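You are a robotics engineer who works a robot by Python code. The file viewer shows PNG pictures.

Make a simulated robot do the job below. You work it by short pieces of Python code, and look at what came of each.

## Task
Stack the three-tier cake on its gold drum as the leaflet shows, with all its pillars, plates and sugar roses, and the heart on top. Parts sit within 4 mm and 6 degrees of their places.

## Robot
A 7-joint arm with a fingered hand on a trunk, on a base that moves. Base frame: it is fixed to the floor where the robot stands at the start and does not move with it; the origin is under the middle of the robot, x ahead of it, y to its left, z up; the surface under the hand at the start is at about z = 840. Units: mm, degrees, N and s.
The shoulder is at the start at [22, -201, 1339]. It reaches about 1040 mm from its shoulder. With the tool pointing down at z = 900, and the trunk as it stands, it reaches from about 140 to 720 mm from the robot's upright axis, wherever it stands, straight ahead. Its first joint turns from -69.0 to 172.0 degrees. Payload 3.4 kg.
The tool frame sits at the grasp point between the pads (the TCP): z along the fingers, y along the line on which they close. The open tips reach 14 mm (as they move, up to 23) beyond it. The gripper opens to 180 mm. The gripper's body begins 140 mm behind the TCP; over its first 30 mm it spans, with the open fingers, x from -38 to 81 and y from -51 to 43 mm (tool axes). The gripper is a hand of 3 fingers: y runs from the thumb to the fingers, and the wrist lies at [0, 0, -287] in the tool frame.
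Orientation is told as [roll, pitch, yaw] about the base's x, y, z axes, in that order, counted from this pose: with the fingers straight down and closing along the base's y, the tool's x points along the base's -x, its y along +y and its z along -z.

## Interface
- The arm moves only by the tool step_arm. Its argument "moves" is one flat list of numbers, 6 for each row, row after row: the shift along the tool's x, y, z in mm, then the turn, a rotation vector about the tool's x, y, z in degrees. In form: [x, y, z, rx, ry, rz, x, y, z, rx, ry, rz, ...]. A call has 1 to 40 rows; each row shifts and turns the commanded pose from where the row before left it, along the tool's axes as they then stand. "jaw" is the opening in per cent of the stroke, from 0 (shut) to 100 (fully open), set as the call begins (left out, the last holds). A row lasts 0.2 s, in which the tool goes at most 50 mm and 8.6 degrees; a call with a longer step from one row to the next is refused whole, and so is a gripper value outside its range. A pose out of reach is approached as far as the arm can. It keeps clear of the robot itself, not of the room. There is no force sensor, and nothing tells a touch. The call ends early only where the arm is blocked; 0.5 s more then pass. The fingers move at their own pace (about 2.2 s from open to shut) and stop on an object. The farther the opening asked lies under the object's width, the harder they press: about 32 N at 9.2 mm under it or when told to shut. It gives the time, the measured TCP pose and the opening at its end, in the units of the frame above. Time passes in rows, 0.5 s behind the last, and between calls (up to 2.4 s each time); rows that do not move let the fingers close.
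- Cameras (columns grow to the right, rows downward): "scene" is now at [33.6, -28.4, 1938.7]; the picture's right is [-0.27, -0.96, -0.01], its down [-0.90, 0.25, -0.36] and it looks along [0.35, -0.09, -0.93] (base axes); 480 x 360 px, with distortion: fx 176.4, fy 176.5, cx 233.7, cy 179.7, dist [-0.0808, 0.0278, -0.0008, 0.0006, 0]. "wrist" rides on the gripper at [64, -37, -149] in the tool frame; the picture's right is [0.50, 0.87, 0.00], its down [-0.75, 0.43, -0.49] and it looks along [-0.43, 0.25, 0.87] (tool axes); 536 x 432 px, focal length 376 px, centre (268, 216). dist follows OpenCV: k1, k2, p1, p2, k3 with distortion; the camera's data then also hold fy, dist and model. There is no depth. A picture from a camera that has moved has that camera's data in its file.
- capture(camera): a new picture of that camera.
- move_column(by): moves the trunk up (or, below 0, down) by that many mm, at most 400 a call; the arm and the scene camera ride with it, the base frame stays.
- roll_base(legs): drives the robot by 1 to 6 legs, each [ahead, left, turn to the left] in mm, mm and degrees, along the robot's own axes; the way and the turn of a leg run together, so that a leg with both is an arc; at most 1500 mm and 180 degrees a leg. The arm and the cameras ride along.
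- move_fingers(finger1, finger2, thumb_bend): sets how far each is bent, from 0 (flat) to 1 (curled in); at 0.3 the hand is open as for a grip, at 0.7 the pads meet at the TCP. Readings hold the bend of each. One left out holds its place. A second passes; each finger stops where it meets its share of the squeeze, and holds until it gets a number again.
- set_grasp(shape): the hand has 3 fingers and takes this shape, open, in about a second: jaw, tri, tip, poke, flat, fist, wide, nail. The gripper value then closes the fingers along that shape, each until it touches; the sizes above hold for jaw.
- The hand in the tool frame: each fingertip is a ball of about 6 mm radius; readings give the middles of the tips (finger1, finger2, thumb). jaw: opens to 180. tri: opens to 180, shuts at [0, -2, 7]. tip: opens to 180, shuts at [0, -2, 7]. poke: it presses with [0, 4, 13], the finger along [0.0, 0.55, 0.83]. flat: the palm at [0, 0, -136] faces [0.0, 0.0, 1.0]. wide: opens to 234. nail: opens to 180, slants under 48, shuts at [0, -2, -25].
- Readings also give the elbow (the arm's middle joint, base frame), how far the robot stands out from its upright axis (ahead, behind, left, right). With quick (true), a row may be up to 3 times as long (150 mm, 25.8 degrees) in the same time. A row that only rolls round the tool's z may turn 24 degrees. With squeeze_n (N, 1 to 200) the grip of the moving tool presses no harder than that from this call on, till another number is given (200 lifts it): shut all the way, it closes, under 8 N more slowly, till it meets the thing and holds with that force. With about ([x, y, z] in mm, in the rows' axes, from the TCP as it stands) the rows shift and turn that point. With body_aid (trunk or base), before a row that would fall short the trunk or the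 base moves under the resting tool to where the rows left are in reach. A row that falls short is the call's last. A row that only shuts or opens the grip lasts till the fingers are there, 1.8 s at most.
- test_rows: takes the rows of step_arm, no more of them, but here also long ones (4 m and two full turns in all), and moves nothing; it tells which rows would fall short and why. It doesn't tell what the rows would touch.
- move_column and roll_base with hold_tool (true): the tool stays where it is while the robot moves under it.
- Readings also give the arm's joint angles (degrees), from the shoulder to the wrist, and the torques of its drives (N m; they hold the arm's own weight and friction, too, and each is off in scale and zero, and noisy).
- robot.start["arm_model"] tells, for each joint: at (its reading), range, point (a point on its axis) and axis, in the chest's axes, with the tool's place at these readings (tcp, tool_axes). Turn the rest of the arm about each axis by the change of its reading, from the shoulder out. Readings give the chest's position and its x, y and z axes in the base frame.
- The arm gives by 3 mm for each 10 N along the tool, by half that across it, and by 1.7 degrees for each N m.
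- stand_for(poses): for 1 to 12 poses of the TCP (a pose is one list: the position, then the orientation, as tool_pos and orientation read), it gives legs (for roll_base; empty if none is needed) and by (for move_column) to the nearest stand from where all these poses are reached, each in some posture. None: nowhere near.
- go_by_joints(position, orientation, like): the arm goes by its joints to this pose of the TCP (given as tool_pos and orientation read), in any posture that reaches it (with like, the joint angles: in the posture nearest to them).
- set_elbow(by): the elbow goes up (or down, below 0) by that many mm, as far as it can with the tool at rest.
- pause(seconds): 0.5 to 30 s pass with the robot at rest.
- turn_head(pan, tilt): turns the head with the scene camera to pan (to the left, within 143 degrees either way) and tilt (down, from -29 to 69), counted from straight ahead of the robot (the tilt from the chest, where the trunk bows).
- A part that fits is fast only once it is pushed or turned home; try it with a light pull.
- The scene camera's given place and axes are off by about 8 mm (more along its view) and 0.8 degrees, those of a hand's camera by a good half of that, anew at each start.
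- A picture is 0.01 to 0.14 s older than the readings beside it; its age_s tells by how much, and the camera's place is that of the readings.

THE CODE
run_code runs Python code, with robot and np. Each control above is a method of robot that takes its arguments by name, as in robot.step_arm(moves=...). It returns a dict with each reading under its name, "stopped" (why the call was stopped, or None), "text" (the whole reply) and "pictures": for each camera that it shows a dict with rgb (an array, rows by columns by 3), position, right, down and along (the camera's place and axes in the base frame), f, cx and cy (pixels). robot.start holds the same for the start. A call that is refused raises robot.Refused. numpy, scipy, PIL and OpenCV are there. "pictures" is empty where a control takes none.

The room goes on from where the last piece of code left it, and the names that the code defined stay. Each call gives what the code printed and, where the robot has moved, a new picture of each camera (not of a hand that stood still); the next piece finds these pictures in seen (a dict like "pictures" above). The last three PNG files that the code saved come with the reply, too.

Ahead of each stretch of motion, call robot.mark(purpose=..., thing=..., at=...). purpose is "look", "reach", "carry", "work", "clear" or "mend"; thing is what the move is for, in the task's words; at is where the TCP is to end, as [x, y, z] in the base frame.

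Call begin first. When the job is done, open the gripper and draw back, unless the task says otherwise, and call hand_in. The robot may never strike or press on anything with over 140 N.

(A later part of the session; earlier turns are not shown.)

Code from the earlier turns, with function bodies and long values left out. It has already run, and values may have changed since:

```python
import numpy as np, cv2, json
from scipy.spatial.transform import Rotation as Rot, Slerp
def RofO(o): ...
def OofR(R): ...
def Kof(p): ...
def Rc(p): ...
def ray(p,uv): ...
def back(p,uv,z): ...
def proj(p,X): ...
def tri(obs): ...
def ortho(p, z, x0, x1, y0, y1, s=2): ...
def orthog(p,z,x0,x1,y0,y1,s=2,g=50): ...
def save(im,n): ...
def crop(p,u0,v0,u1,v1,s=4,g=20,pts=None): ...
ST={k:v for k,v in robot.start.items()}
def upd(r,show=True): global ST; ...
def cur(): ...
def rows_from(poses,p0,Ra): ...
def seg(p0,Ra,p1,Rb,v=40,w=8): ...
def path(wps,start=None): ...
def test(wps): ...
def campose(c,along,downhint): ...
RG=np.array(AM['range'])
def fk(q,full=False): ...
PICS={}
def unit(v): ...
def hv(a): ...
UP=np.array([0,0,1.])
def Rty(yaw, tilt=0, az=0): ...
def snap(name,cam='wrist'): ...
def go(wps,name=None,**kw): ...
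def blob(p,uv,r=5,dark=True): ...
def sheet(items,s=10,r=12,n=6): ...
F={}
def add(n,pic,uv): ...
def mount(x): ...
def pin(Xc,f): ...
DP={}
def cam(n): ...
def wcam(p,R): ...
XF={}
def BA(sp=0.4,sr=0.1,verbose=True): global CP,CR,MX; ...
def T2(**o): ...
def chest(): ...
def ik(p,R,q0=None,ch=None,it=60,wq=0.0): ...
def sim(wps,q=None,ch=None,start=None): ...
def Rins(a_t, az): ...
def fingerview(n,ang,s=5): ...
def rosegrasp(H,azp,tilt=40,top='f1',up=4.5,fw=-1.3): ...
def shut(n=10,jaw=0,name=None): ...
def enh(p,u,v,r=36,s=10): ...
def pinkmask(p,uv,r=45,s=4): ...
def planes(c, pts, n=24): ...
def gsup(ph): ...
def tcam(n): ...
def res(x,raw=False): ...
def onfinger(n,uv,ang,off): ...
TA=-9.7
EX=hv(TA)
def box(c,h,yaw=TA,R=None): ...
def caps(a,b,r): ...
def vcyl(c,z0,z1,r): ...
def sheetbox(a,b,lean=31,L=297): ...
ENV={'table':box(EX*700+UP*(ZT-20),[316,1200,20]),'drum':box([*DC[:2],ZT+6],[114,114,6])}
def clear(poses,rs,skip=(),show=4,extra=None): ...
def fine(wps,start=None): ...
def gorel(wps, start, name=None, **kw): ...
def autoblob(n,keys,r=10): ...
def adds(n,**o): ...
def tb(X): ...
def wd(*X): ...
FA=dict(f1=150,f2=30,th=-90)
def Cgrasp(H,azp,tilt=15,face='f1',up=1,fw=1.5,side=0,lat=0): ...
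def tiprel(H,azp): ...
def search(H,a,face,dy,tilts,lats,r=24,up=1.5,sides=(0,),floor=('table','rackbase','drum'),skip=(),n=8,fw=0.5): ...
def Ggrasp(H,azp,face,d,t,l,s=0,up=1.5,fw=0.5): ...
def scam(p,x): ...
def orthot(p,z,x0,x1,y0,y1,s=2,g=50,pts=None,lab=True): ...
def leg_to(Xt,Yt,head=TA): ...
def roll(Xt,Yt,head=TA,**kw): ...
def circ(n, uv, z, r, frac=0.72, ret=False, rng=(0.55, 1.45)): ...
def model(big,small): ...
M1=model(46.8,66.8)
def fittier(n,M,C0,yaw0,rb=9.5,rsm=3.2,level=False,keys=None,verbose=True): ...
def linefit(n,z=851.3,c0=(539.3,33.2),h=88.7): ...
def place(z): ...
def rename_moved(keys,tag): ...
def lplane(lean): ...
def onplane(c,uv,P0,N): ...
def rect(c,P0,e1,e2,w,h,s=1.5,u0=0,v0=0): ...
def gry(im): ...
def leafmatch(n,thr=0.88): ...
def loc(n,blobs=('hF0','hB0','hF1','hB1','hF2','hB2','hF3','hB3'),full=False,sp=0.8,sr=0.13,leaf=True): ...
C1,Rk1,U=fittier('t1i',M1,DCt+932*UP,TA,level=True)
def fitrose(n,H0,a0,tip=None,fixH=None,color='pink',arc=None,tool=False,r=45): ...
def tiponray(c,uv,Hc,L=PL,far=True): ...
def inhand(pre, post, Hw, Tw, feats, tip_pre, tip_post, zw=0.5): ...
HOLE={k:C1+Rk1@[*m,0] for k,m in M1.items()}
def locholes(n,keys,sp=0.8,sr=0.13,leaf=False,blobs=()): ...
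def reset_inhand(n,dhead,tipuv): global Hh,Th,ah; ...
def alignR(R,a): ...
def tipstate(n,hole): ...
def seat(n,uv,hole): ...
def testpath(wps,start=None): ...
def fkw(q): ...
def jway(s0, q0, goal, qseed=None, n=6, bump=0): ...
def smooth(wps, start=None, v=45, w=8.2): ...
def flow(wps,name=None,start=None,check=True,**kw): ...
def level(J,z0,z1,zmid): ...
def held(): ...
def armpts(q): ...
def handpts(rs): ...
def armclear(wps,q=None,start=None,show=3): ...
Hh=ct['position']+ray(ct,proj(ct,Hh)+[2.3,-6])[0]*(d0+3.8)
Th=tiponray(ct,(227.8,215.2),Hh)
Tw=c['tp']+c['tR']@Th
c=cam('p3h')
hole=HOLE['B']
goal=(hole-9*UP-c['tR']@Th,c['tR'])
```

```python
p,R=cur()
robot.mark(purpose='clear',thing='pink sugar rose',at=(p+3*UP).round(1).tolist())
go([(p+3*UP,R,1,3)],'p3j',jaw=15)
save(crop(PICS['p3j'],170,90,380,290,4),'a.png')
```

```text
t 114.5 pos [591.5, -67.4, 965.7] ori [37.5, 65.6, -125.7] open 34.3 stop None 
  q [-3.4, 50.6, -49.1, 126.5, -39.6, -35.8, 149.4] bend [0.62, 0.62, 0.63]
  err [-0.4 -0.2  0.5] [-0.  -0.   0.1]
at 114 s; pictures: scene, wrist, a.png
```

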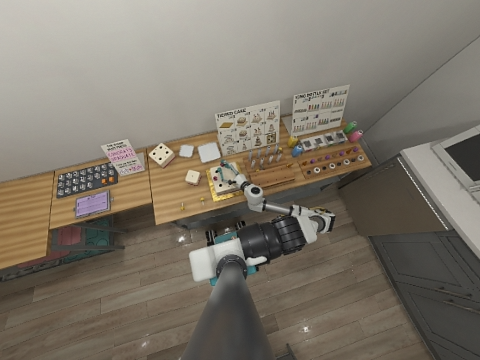

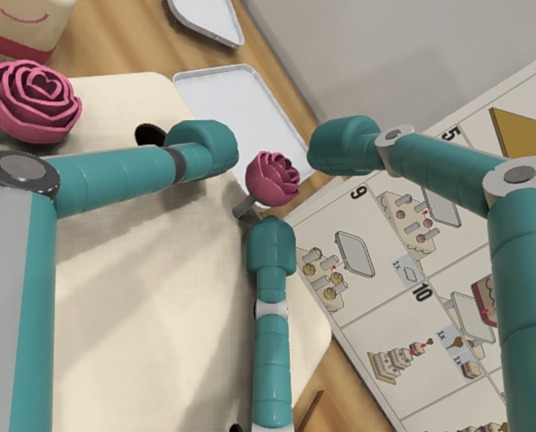

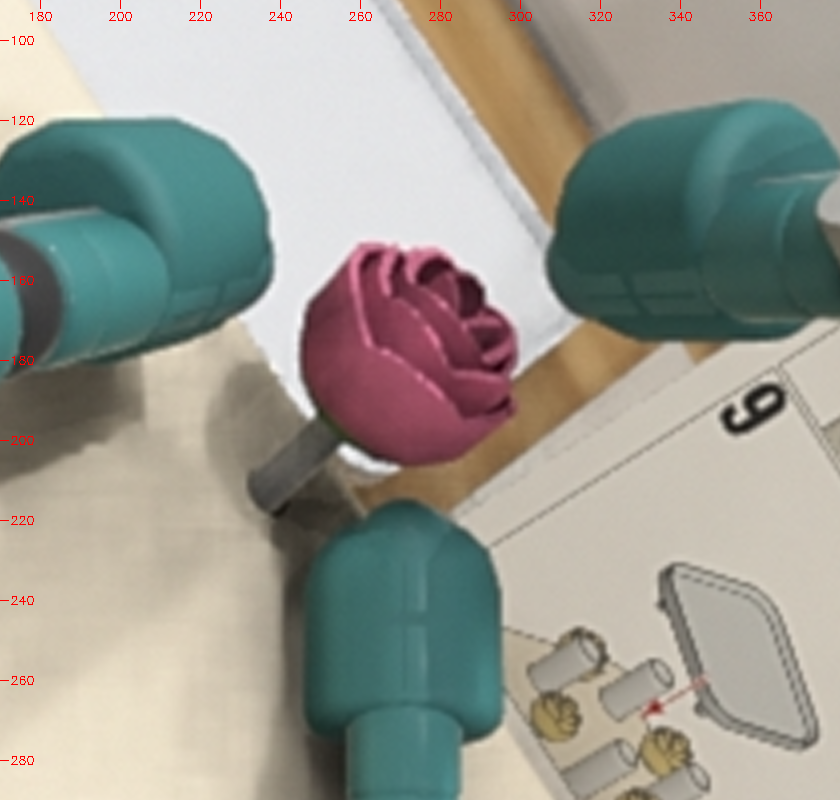

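```python
locholes('p3j',['ABL','AR','AB','ABR'])
seat('p3j',np.array([273.,178.]),hole)
c=cam('p3j');print('tips',(c['tp']+np.array(ST['fingertips'])@c['tR'].T-hole).round(1), ST['fingertips'])
robot.mark(purpose='work',thing='pink sugar rose',at=cur()[0].round(1).tolist())
r=upd(robot.move_fingers(finger1=0.72));print(ST['fingertips'])
snap('p3k');save(crop(PICS['p3k'],170,90,380,290,4),'a.png')
```

```text
p3j no landmarks
head centre over the top 29.2, off axis px [5.1 7.7]
tips [[  4.    0.1  52.4]
 [ -5.5 -14.1  15.4]
 [-10.6  25.1  24.9]] [[20.2, 11.7, 6.5], [-20.5, 12.3, 6.6], [0.0, -22.7, 7.9]]
t 115.9 pos [591.4, -67.4, 965.9] ori [37.5, 65.6, -125.7] open 12.1 stop None 
  q [-3.4, 50.6, -49.1, 126.6, -39.6, -35.8, 149.4] bend [0.7, 0.62, 0.63]
[[6.0, 3.1, 5.7], [-20.5, 12.3, 6.6], [0.0, -22.7, 7.9]]
at 116 s; pictures: scene, wrist, a.png
```

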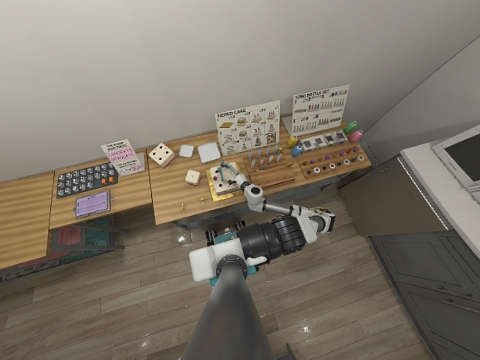

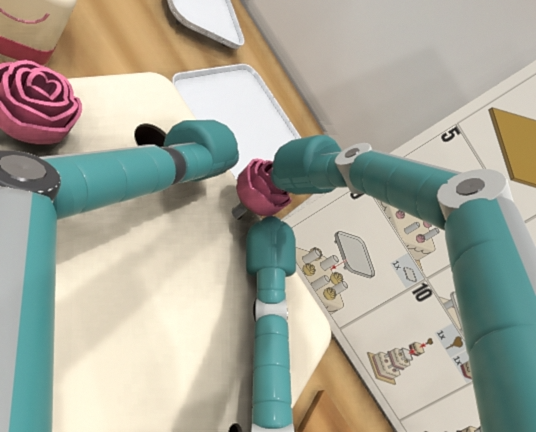

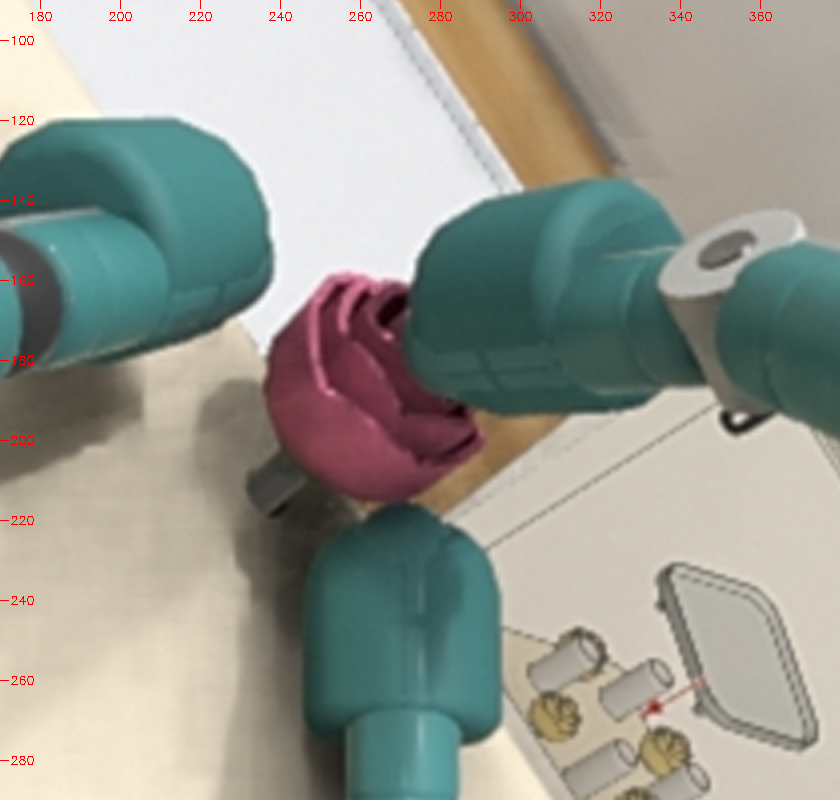

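```python
for n in ('p3j','p3k'):
    DP.pop(n,None)
    add('AB',n,[236.3,213.3]); 
    try: loc(n,blobs=(),leaf=True,sp=1.5)
    except Exception as e: print(e)
    c=cam(n);print(proj(c,hole),proj(c,HOLE['BL']),proj(c,HOLE['R']),proj(c,HOLE['L']+10*UP))
seat('p3j',np.array([273.,178.]),hole);seat('p3k',np.array([263.5,186.5]),hole)
c=cam('p3k');print('tips',(c['tp']+np.array(ST['fingertips'])@c['tR'].T-hole).round(1))
pts=[proj(c,hole+k*UP) for k in (0,10,20,30)]+[proj(c,HOLE['BL'])]
save(crop(PICS['p3k'],120,100,330,280,4,pts=pts),'a.png')
c=cam('p1h');print(list(PICS['p1h'].keys()))
save(np.hstack([crop(PICS['p1g'],170,90,380,290,3),crop(PICS['p1h'],170,90,380,290,3)]),'b.png')
```

```text
p3j 19 marks ['AB'] rms 0.24 [0.06, 0.09, -0.2, 0.38, 0.2, 0.07]
[237.3 213.5] [154.9 142.4] [236.6 432.7] [ 33.3 105.3]
p3k 17 marks ['AB'] rms 0.25 [0.05, 0.08, -0.18, 0.11, 0.3, 0.26]
[237.3 213.6] [155.2 142.7] [236.5 432. ] [ 34.2 105.8]
head centre over the top 29.4, off axis px [5.4 8.1]
head centre over the top 22.6, off axis px [4.5 6.7]
tips [[ -2.9   3.3  38. ]
 [ -5.6 -13.8  15.9]
 [-10.6  25.4  25.4]]
['position', 'right', 'down', 'along', 'f', 'cx', 'cy', 'age_s', 'rgb', 'tp', 'tR', 'tips', 'base']
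at 116 s; pictures: a.png, b.png
```

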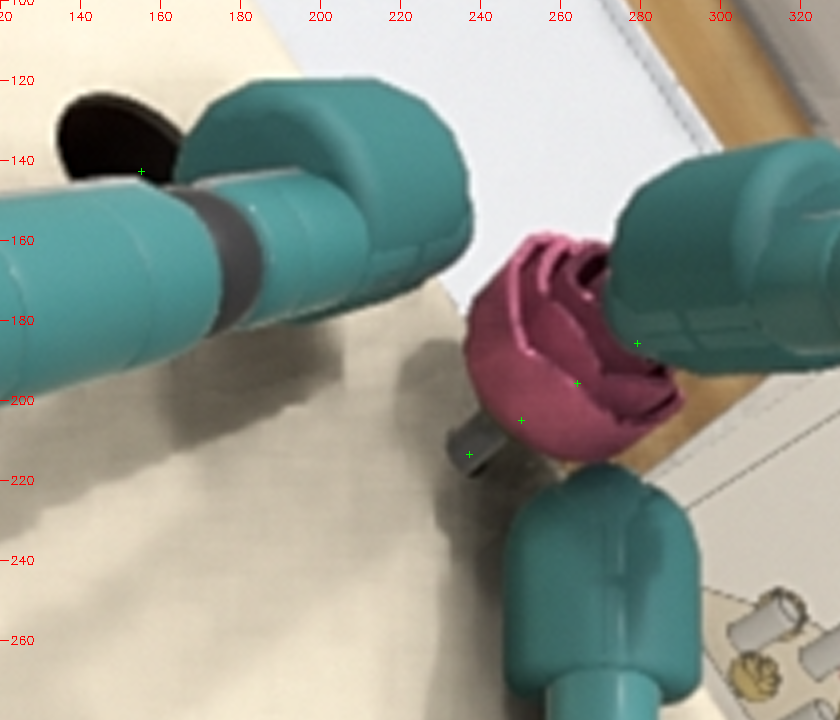

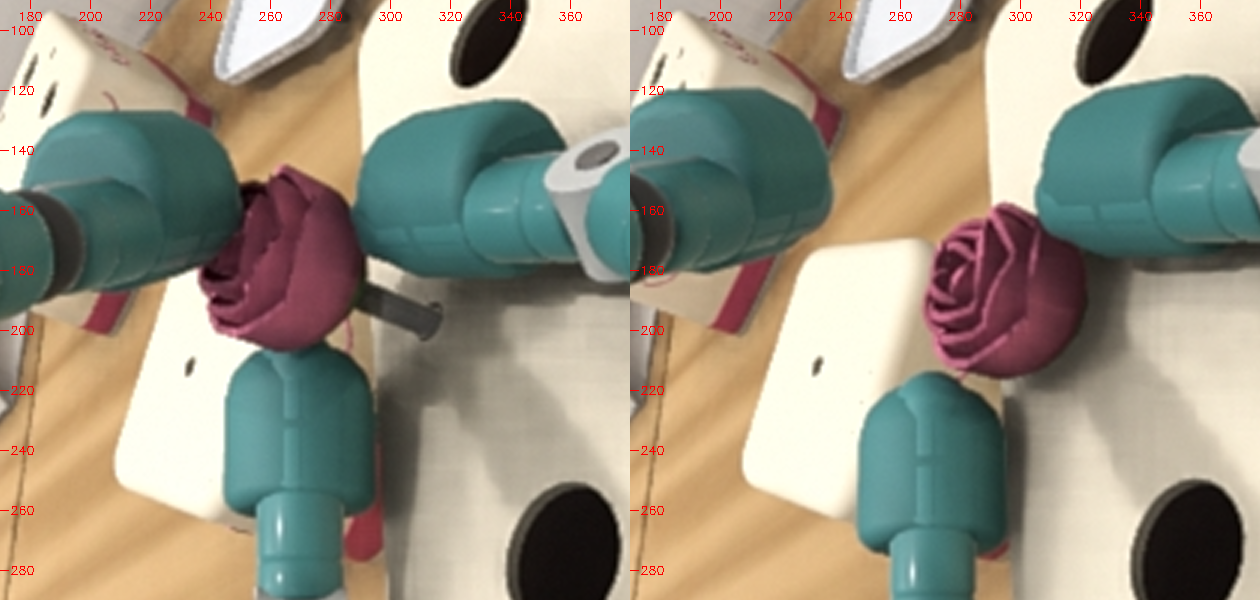

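```python
add('AB','p3i',[241.5,211.3]);add('AB','p3h',[231.5,211.5])
locholes('p3i',['ABL'],sp=1.5,leaf=True)
for n in ('p3h','p3i'):
    c=cam(n);print(n,'head rel hole',c['tp']+c['tR']@Hh-hole,'tip',c['tp']+c['tR']@Th-hole,proj(c,hole), 'tcp',c['tp']-hole)
c=cam('p3k');print('tcp',c['tp']-hole,'axes',c['tR'].round(2),'cam',c['position']-hole)
for n,uv in (('p3j',[273,178]),('p3k',[263.5,186.5])):
    c=cam(n);v=ray(c,uv)[0]
    for z in (18,20,22,24,26,28,30,32): print(n,z,(back(c,np.array(uv,float),932.5+z)-hole).round(1))
save(np.hstack([crop(PICS[n],215,140,310,235,5) for n in('p3h','p3i','p3j')]),'a.png')
```

```text
p3i 18 marks ['AB', 'ABL'] rms 0.36 [-0.03, 0.1, -0.28, -0.72, 0.57, 0.62]
p3h head rel hole [ 1.1  1.3 35.5] tip [-0.9 -0.6 -2.9] [231.4 211. ] tcp [-12.    0.2  36.8]
p3i head rel hole [ 2.2  4.2 29. ] tip [ 0.1  2.3 -9.4] [242.4 211. ] tcp [-10.9   3.3  30.3]
tcp [-10.6   2.8  33.6] axes [[ 0.2  0.3  0.9]
 [ 0.3 -0.9  0.2]
 [ 0.9  0.2 -0.3]] cam [-139.6   22.   124.5]
p3j 18 [17.6  2.2 18. ]
p3j 20 [14.6  2.6 20. ]
p3j 22 [11.7  2.9 22. ]
p3j 24 [ 8.7  3.3 24. ]
p3j 26 [ 5.8  3.7 26. ]
p3j 28 [ 2.8  4.  28. ]
p3j 30 [-0.2  4.4 30. ]
p3j 32 [-3.1  4.8 32. ]
p3k 18 [ 6.9  2.8 18. ]
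p3k 20 [ 4.1  3.2 20. ]
p3k 22 [ 1.4  3.6 22. ]
p3k 24 [-1.4  3.9 24. ]
p3k 26 [-4.1  4.3 26. ]
p3k 28 [-6.9  4.6 28. ]
p3k 30 [-9.6  5.  30. ]
p3k 32 [-12.4   5.3  32. ]
at 116 s; pictures: a.png
```

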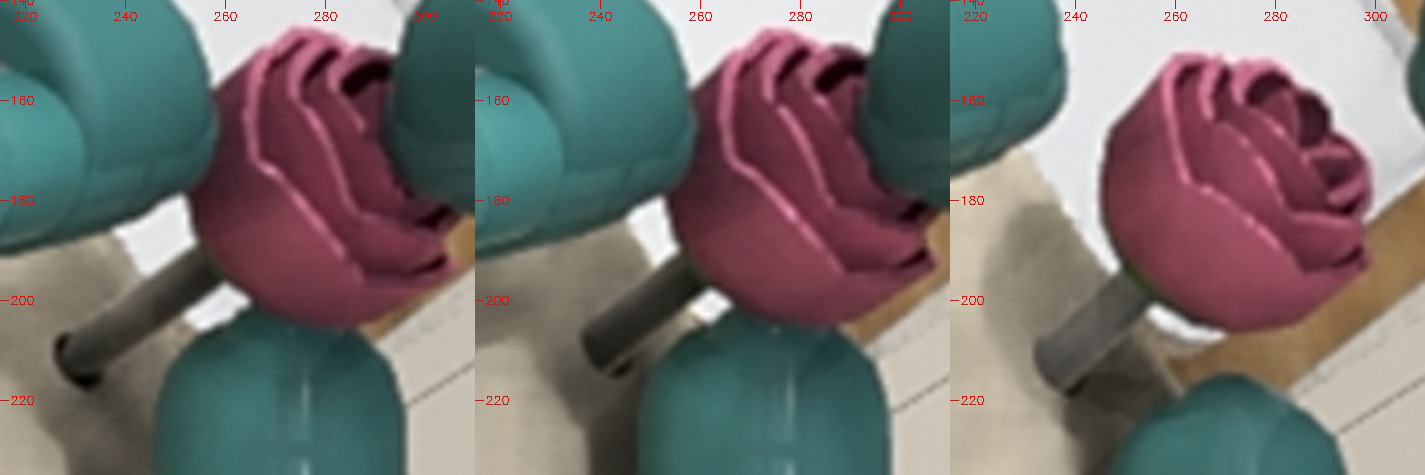

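```python
robot.mark(purpose='clear',thing='pink sugar rose',at=cur()[0].round(1).tolist())
r=upd(robot.move_fingers(finger1=0.62));print(ST['fingertips'])
snap('p3l');save(crop(PICS['p3l'],170,90,380,290,4),'a.png')
```

```text
t 117.4 pos [591.4, -67.5, 965.8] ori [37.5, 65.6, -125.8] open 22.5 stop None 
  q [-3.4, 50.6, -49.1, 126.6, -39.5, -35.8, 149.4] bend [0.64, 0.62, 0.63]
[[16.8, 9.5, 5.0], [-22.6, 12.0, 6.9], [0.0, -22.7, 7.9]]
at 117 s; pictures: scene, wrist, a.png
```

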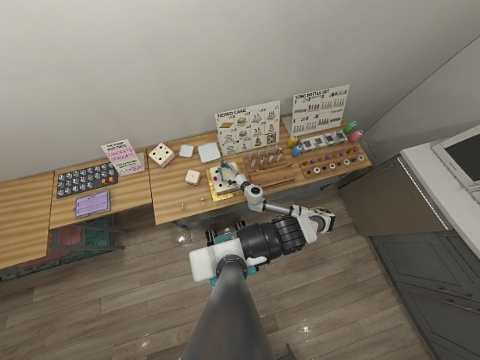

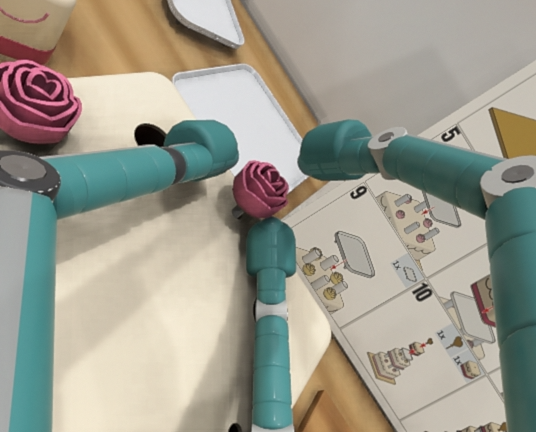

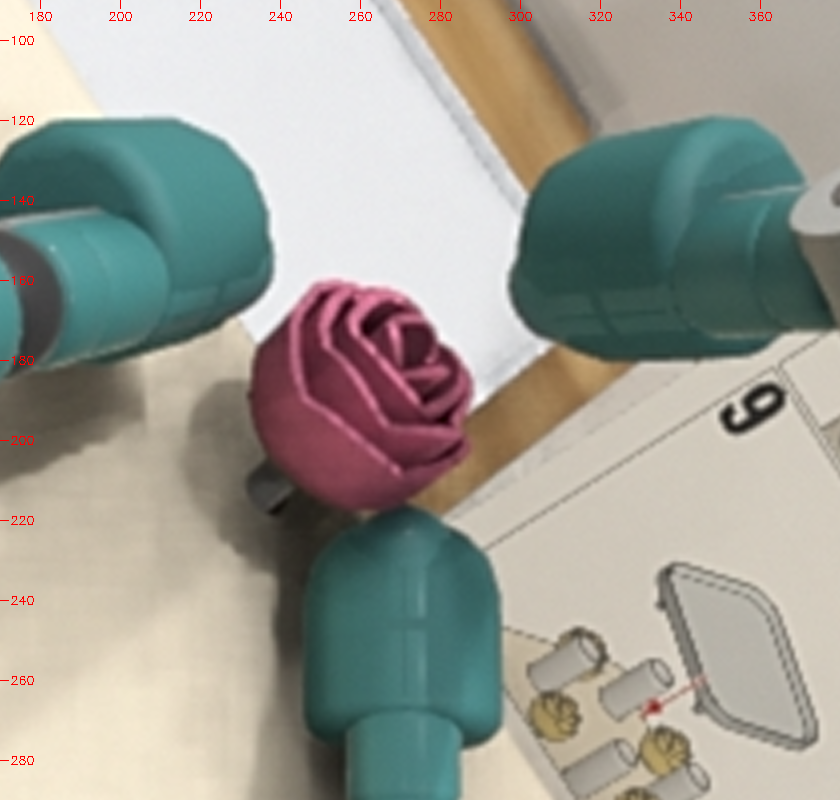

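```python
p,R=cur();g=p+np.array([-16,-8,6.])
robot.mark(purpose='clear',thing='pink sugar rose',at=g.round(1).tolist())
go([(p+np.array([-7,-5,0.]),R,5,3),(g,R,7,3)],'p3m')
save(crop(PICS['p3m'],150,70,360,270,4),'a.png')
```

```text
t 119.1 pos [575.8, -75.8, 970.3] ori [37.5, 65.6, -125.7] open 25.6 stop None 
  q [-9.0, 51.0, -44.3, 128.8, -39.5, -34.3, 147.6] bend [0.62, 0.62, 0.63]
  err [ 0.4 -0.3 -1.5] [-0.  -0.   0.1]
at 119 s; pictures: scene, wrist, a.png
```

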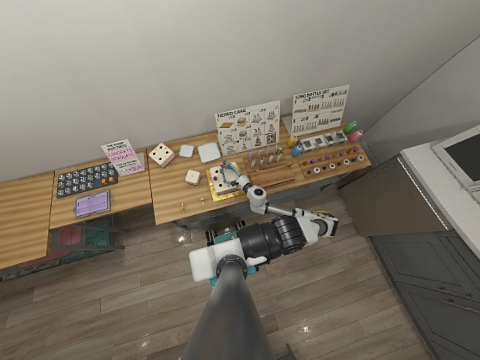

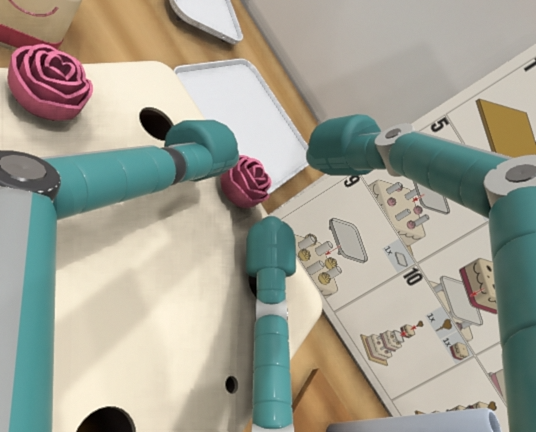

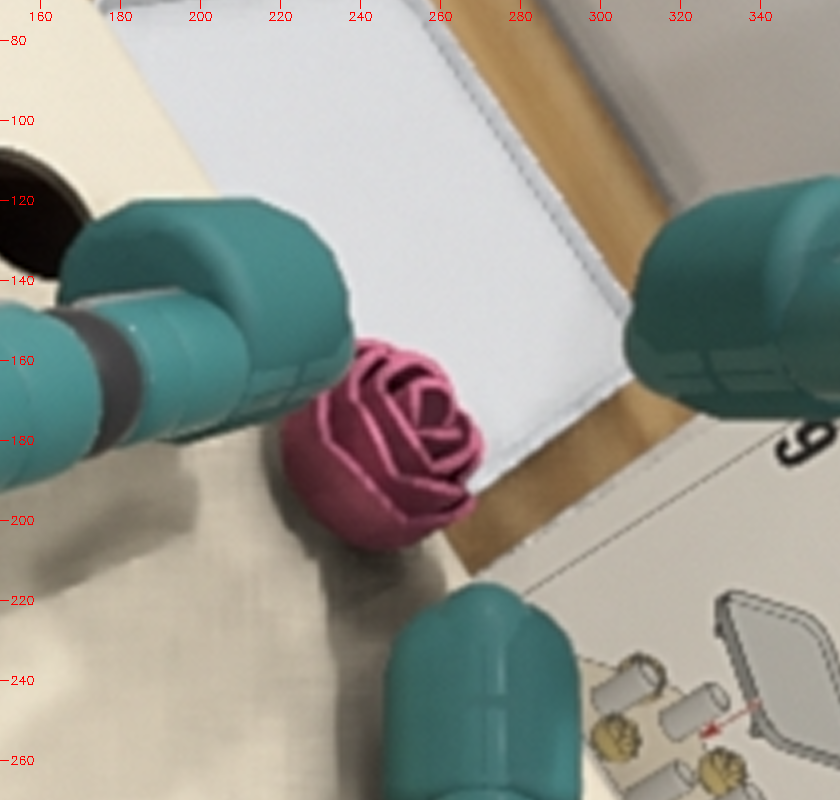

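```python
locholes('p3m',['ABL','AR','AFR'],leaf=True)
seat('p3m',np.array([245.5,182.]),hole)
seat('p3m',np.array([50.,81.]),HOLE['L'])
ENV['rB']=caps(hole+10*UP,hole+11*UP,13.5)
save(np.hstack([PICS['p3a']['rgb'],PICS['p3e']['rgb']]),'a.png')
save(np.hstack([PICS['w0']['rgb'],PICS['r1']['rgb']]),'b.png')
save(np.hstack([PICS['p3b']['rgb'],PICS['p3d']['rgb']]),'c.png')
```

```text
p3m 20 marks ['ABL', 'AR'] rms 0.25 [0.08, 0.16, -0.18, 0.49, 0.48, 1.71]
head centre over the top 10.5, off axis px [0.9 1.2]
head centre over the top 12.6, off axis px [1.5 0.8]
at 119 s; pictures: a.png, b.png, c.png
```

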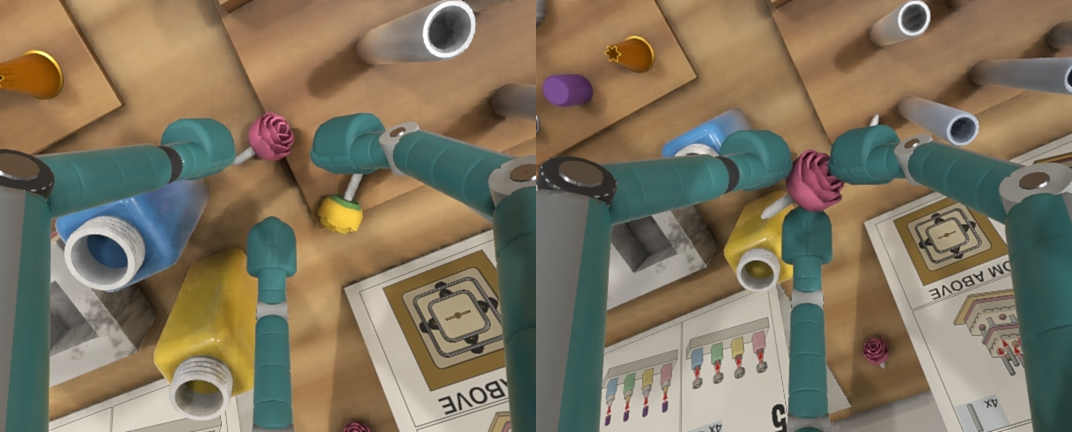

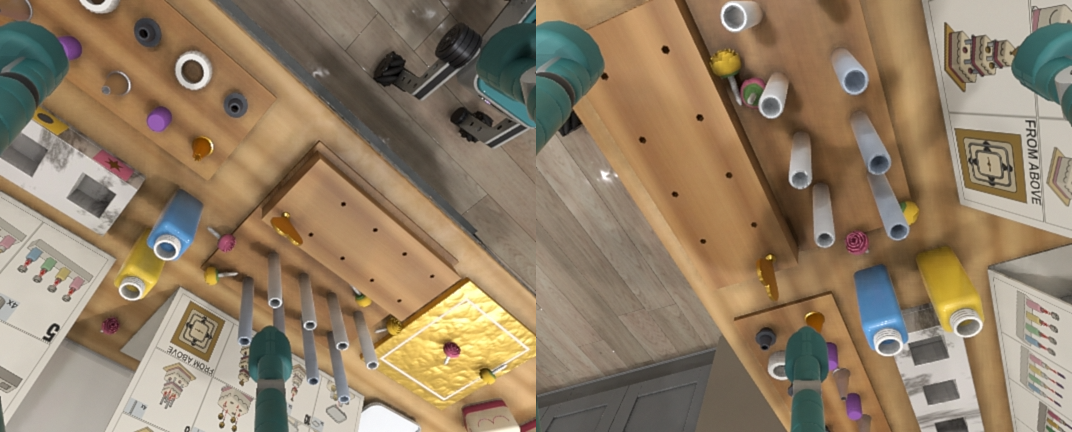

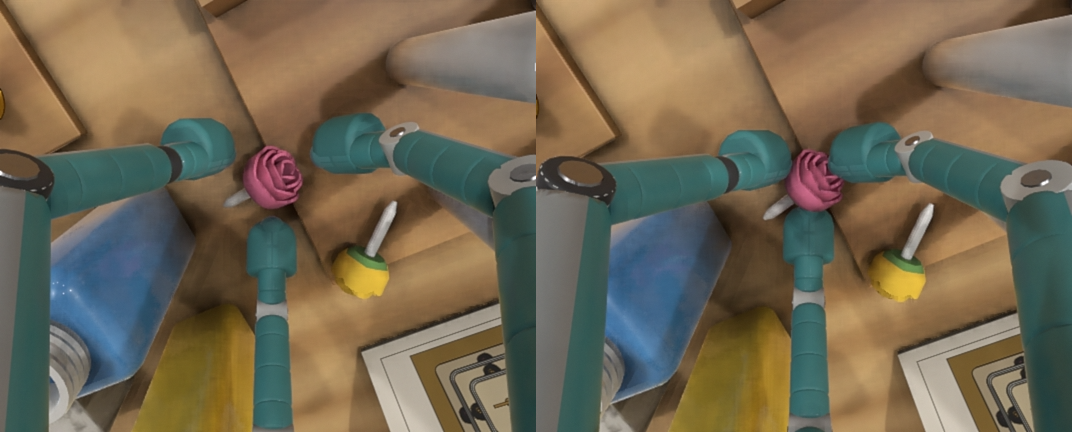

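```python
save(np.hstack([crop(PICS['r1'],130,0,330,200,3),crop(PICS['p2k'],168,116,368,316,3)]),'a.png')
save(np.hstack([crop(PICS['w0'],60,230,260,430,3),crop(PICS['p3e'],220,200,420,430,3)[:600]]),'b.png')
save(np.hstack([PICS['p2k']['rgb'],PICS['p3f']['rgb']]),'c.png')
for k in ('P2h','P2t','Y3h','Y3t','S0','S1','S2','leafBR','leaf2BL','blueT','yelT','blkBR'): print(k,tb(XF[k]),list(F.get(k,{}).keys()))
```

```text
P2h [530.1   4.6 864.9] ['p2a', 'd1', 'w0', 'p2c']
P2t [560.6  27.5 863.8] ['p2a', 'd1', 'w0', 'p2c']
Y3h [ 547.6 -188.1  861.7] ['r1', 'd1', 'y1a']
Y3t [ 543.7 -226.9  859.1] ['r1', 'd1', 'y2a']
S0 [ 584.7 -160.7  947.6] ['r1', 'w0', 'y2a']
S1 [ 584.7 -221.   947.3] ['r1', 'w0']
S2 [ 584.5 -280.8  947.6] ['r1', 'w0']
leafBR [ 724.6 -412.8  844.5] ['w0', 'r1', 'p3a', 'p3b']
leaf2BL [ 743.2 -516.8  841.7] ['r1', 'w0']
blueT [ 603.5 -487.2  945.6] ['r1', 'w0', 'p3a']
yelT [ 683.7 -487.8  945. ] ['r1', 'w0', 'p3a']
blkBR [ 533.7 -404.6  877. ] ['r1', 'w0']
at 119 s; pictures: a.png, b.png, c.png
```

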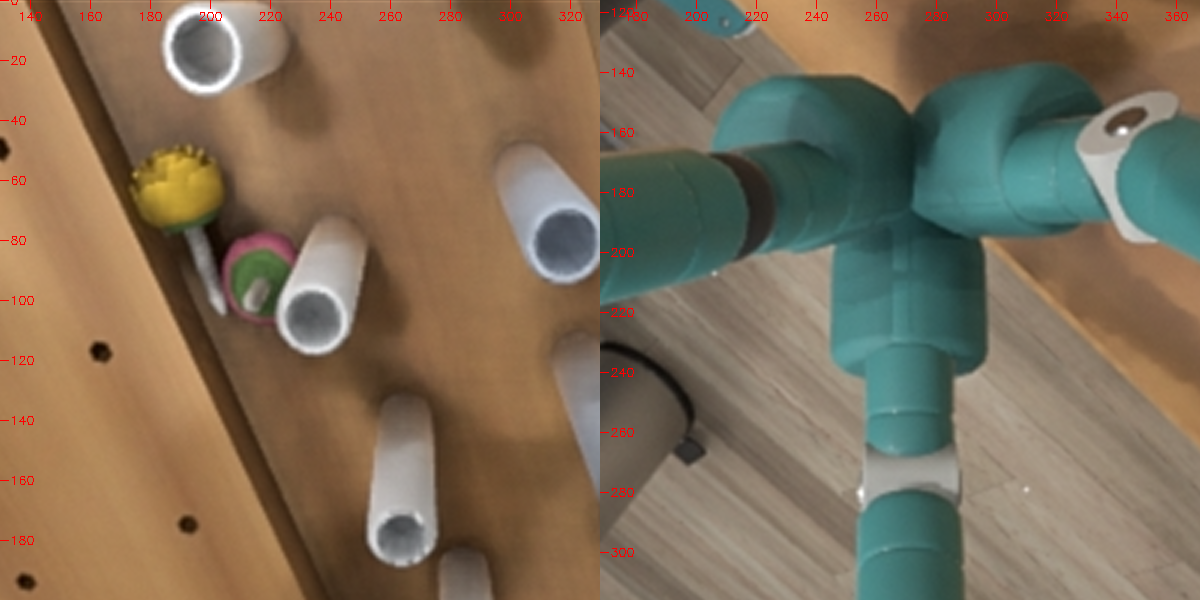

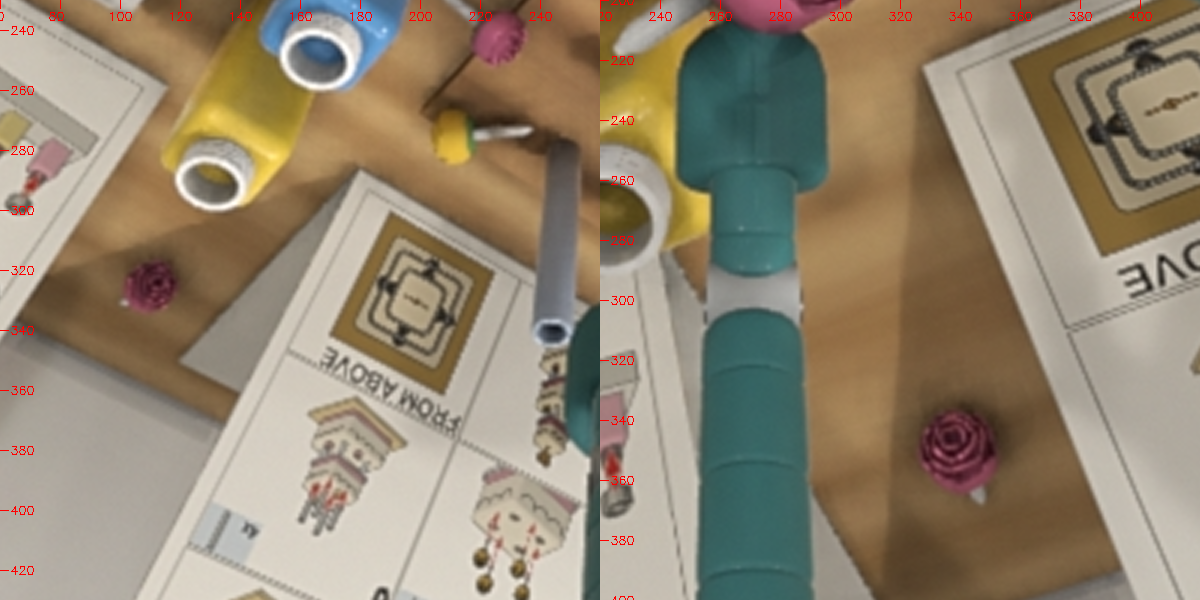

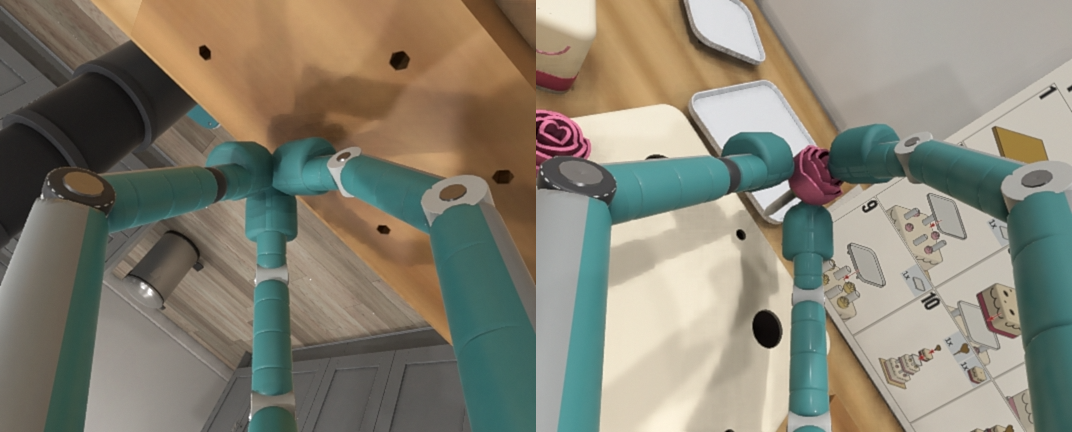

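```python
loc('p3e',blobs=())
X,e=T2(w0=(109.8,325.3),p3e=(339.3,350.3));print('P4h',tb(X),e);P4h=X
X,e=T2(w0=(101.2,330.8),p3e=(346.8,367));print('P4t',tb(X),e);P4t=X
for n,uv,z in (('w0',(109.8,325.3),853),('p3e',(339.3,350.3),853),('w0',(101.2,330.8),842),('p3e',(346.8,367),842),('w0',(120,350),843),('w0',(180,287),843),('p3e',(314,402),843),('p3e',(241,283),843)): print(n,uv,tb(back(cam(n),np.array(uv,float),z)))
for n in ('w0','p3e','p3a','r1'): print(n,tb(cam(n)['position']))
save(np.hstack([crop(PICS['w0'],0,220,220,432,3),crop(PICS['p3e'],150,220,370,432,3)]),'a.png')
save(np.hstack([crop(PICS['r1'],330,120,536,332,3),crop(PICS['p3a'],250,220,470,432,3)]),'b.png')
```

```text
p3e 8 marks [] rms 0.09 [-0.0, -0.0, -0.01, -0.0, -0.11, 0.13]
P4h [ 861.  -458.2  852.1] 0.1
P4t [ 894.  -461.1  842.2] 0.4
w0 (109.8, 325.3) [ 860.1 -458.4  853. ]
p3e (339.3, 350.3) [ 860.1 -458.   853. ]
w0 (101.2, 330.8) [ 893.7 -461.   842. ]
p3e (346.8, 367) [ 894.7 -461.3  842. ]
w0 (120, 350) [ 913.7 -413.6  843. ]
w0 (180, 287) [ 726.9 -411.9  843. ]
p3e (314, 402) [ 926.1 -514.4  843. ]
p3e (241, 283) [ 749.2 -517.   843. ]
w0 [ 341.2 -557.4 1303.9]
p3e [ 582.6 -396.6 1168.4]
p3a [ 571.  -394.1 1078.9]
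r1 [ 630.8 -169.7 1219. ]
at 119 s; pictures: a.png, b.png
```

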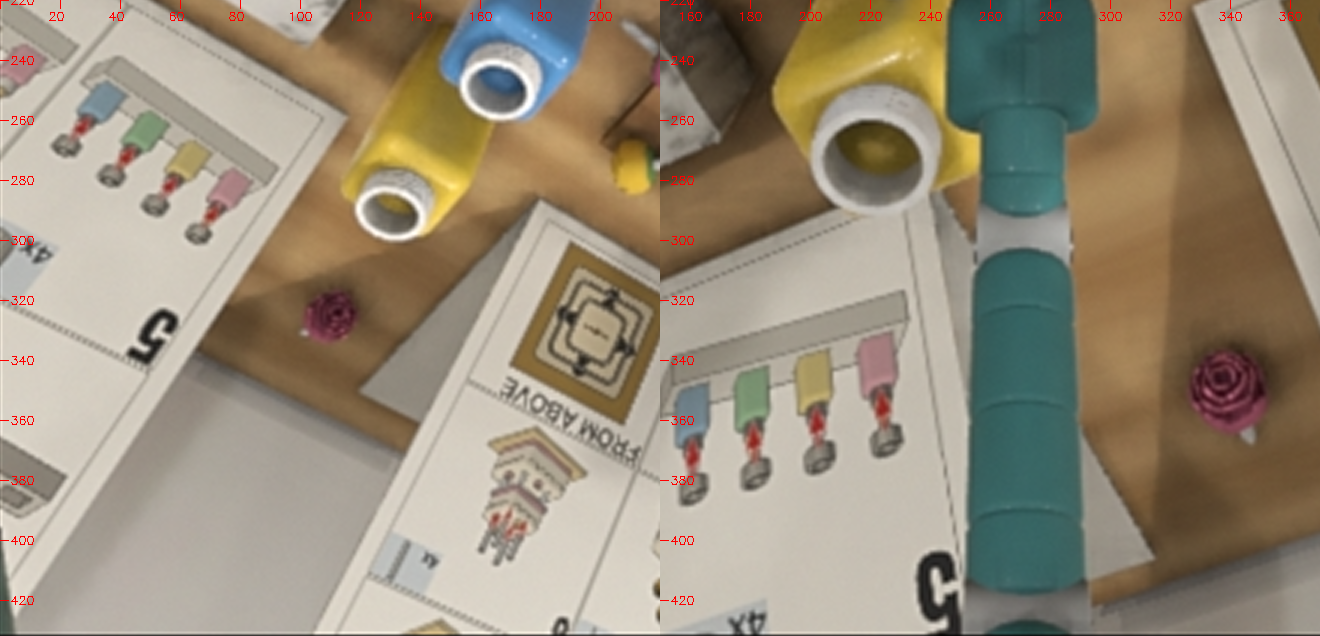

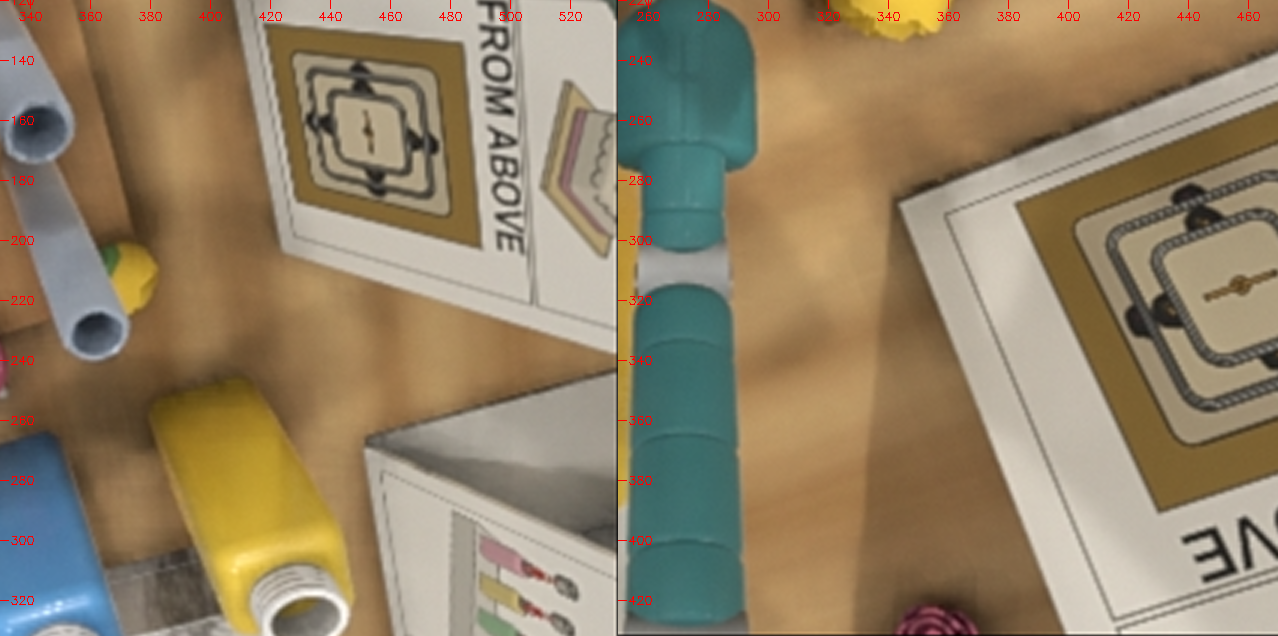

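```python
c=cam('r1')
for uv,z in (((215,100.5),895.5),((218,93),862)): print(tb(back(c,np.array(uv,float),z)))
P2s=wd(561.5,-221,888)
def Rt(faz,f='th',tilt=0,taz=0,lat=0):
    # finger f at table azimuth faz, tool z leaning toward table azimuth taz
    R=Rty(faz+TA-FA[f],tilt,taz+TA);return Rot.from_rotvec(hv(taz+TA)*np.radians(lat)).as_matrix()@R
for tilt in (8,12,16,20):
    for off in (2,4):
        R=Rt(180,'th',tilt,0);p=P2s-off*EX-7.3*R[:,2]
        o=clear([(p,R),(p-15*R[:,2],R),(p-30*R[:,2],R),(p-60*R[:,2],R)],14,show=0);o2=clear([(p,R)],8.5,show=0)
        print(tilt,off,[x[:3] for x in o[:4]],[x[:3] for x in o2[:2]])
print(RG)
R=Rt(180,'th',14,0);p=P2s-3*EX-7.3*R[:,2]
print(ik(p,R))
```

```text
[ 562.6 -220.7  895.5]
[ 560.9 -220.8  862. ]
8 2 [(2.6, 'S0', 'f1mid'), (2.6, 'S2', 'f2mid'), (5.6, 'S1', 'f1pad'), (5.6, 'block', 'thpad')] [(4.5, 'S1', 'f1pad'), (5.4, 'S0', 'f1mid')]
8 4 [(3.6, 'S0', 'f1mid'), (3.6, 'S2', 'f2mid'), (4.9, 'block', 'thpad'), (7.0, 'S1', 'f1pad')] [(6.0, 'S1', 'f1pad'), (6.4, 'S0', 'f1mid')]
12 2 [(4.3, 'block', 'thpad'), (4.8, 'S0', 'f1mid'), (4.8, 'S2', 'f2mid'), (5.9, 'S1', 'f1pad')] [(5.1, 'S1', 'f1pad'), (8.1, 'S0', 'f1mid')]
12 4 [(3.6, 'block', 'thpad'), (6.0, 'S0', 'f1mid'), (6.0, 'S2', 'f2mid'), (7.4, 'S1', 'f2pad')] [(6.6, 'S1', 'f1pad'), (6.9, 'block', 'thpad')]
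16 2 [(3.1, 'block', 'thpad'), (6.3, 'S1', 'f1pad'), (7.4, 'S0', 'f1mid'), (7.4, 'S2', 'f2mid')] [(5.6, 'S1', 'f1pad'), (7.3, 'block', 'thpad')]
16 4 [(2.3, 'block', 'thpad'), (7.8, 'S1', 'f1pad'), (8.9, 'S0', 'f1mid'), (8.9, 'S2', 'f2mid')] [(6.1, 'block', 'thpad'), (7.3, 'S1', 'f1pad')]
20 2 [(2.0, 'block', 'thpad'), (6.8, 'S1', 'f1pad'), (10.5, 'S0', 'f1mid'), (10.5, 'S2', 'f2mid')] [(5.8, 'block', 'thpad'), (6.1, 'S1', 'f1pad')]
20 4 [(1.1, 'block', 'thpad'), (8.3, 'S1', 'f2pad'), (12.1, 'S0', 'f1mid'), (12.1, 'S2', 'f2mid')] [(5.3, 'block', 'thpad'), (7.8, 'S1', 'f2pad')]
[[ -66.  170.]
 [ -23.  147.]
 [-147.  147.]
 [   2.  144.]
 [-164.  164.]
 [-115.  115.]
 [-172.  172.]]
(array([ 34.1,  76.5, -60.6, 128.9,  52.7, -69.3,  55.4]), np.float64(0.011666564821803041))
at 119 s; pictures: none, as the robot has not moved
```

```python
Rg=Rt(180,'th',14,0);pg=wd(562.3,-220.8,888.5)-2.5*EX-7.3*Rg[:,2]
pre=pg-85*Rg[:,2]
p,R=cur();s0=(p+np.array([-8,0,32.]),R)
J,q1=jway(s0,np.array(ST['joint angles'],float),(pre,Rg),[34,76,-60,129,53,-69,55],n=5)
J=level(J,s0[0][2],pre[2],1010)
for x in J: print(tb(x[0]),x[1][:,2])
wps=[(s0[0],R,20,8)]+[(a,b) for a,b in J]
clear(fine(wps),22);armclear(wps);testpath(wps)
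print(proj(wcam(pre,Rg),wd(562.3,-220.8,895)))
```

```text
goal q [ 39.  83. -55. 138.  63. -75.  56.] err 0.0
[ 613.7  -30.9 1009.3] [ 0.9  0.2 -0.5]
[ 632.8  -83.8 1010. ] [ 0.8  0.1 -0.6]
[ 626.6 -136.5 1010. ] [ 0.6  0.  -0.8]
[ 594.1 -184.4 1008.4] [ 0.5 -0.  -0.9]
[ 537.5 -220.8  978.1] [ 0.2 -0.  -1. ]
  clear [(11.8, 'tier1', 'f2mid', 0), (14.9, 'rB', 'f2ball', 0), (27.5, 'rL', 'thmid', 0), (30.8, 'L0', 'f2ball', 27)] of 47
  arm [(100.5, 'tier1', 5, 0), (153.0, 'block', 5, 0), (166.6, 'drum', 5, 0)] q [ 42.  83. -58. 138.  63. -75.  56.] ikerr 0.0
['every row is in reach', 'fingertips at the last pose, as now bent (base frame): [[509.0, -290.0, 974.0], [502.0, -332.0, 974.0], [472.0, -305.0, 965.0]]']
[275.7 130.8]
at 119 s; pictures: scene, wrist
```

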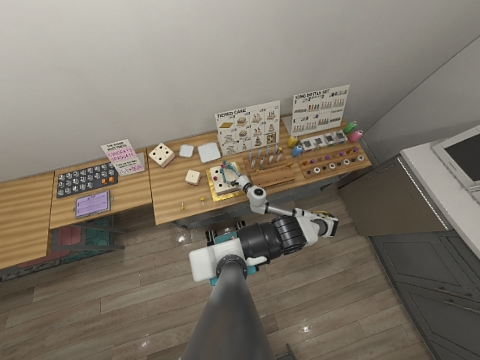

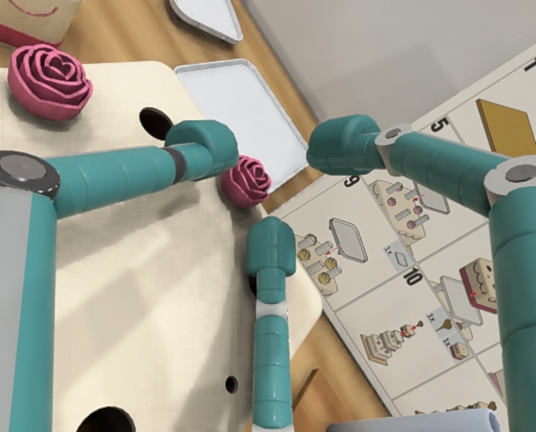

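```python
pts=[(585,-20,1008),(585,-75,1010),(577,-130,1008),(560,-180,998)]
wps=[(s0[0],R,20,8)]+[(wd(*a),b[1]) for a,b in zip(pts,J)]+[(pre,Rg,25,6)]
clear(fine(wps),22);armclear(wps)
robot.mark(purpose='reach',thing='pink sugar rose',at=pg.round(1).tolist())
flow(wps,'q2a',jaw=8)
loc('q2a');save(crop(PICS['q2a'],180,40,380,240,4,pts=[proj(cam('q2a'),wd(562.3,-220.8,z)) for z in(895,875,858)]),'a.png')
```

```text
clear [(11.8, 'tier1', 'f2mid', 0), (14.9, 'rB', 'f2ball', 0), (27.5, 'rL', 'thmid', 0), (33.5, 'S1', 'f2ball', 36)] of 39
  arm [(100.5, 'tier1', 5, 0), (153.0, 'block', 5, 0), (166.6, 'drum', 5, 0)] q [  98.   84. -117.  138.   64.  -69.   58.] ikerr 16.8
would fall short: row 7, 8, 9 (row 7: joint 3, 4 at its end (1 is at the shoulder); short by 7.0 mm and 4.0 degrees; another posture of the arm reaches the last pose; with body_aid the robot looks for a place from which the rows are in reach)
fingertips at the last pose, as now bent (base frame): [[509.0, -290.0, 974.0], [502.0, -331.0, 974.0], [472.0, -305.0, 965.0]]
Traceback (most recent call last):
  File "code108", line 6, in <module>
    loc('q2a');save(crop(PICS['q2a'],180,40,380,240,4,pts=[proj(cam('q2a'),wd(562.3,-220.8,z)) for z in(895,875,858)]),'a.png')
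    ~~~^^^^^^^
  File "code65", line 7, in loc
    if leaf: leafmatch(n)
             ~~~~~~~~~^^^
  File "code64", line 11, in leafmatch
    c=cam(n);im=rect(c,LA,LU,LW,421+20,300+20,SR,-10,-10);g=gry(im);valid=im.sum(2)>0;cnt=0
  File "code10", line 17, in cam
    p=PICS[n] if isinstance(n,str) else n
      ~~~~^^^
KeyError: 'q2a'
at 119 s; pictures: scene, wrist
```

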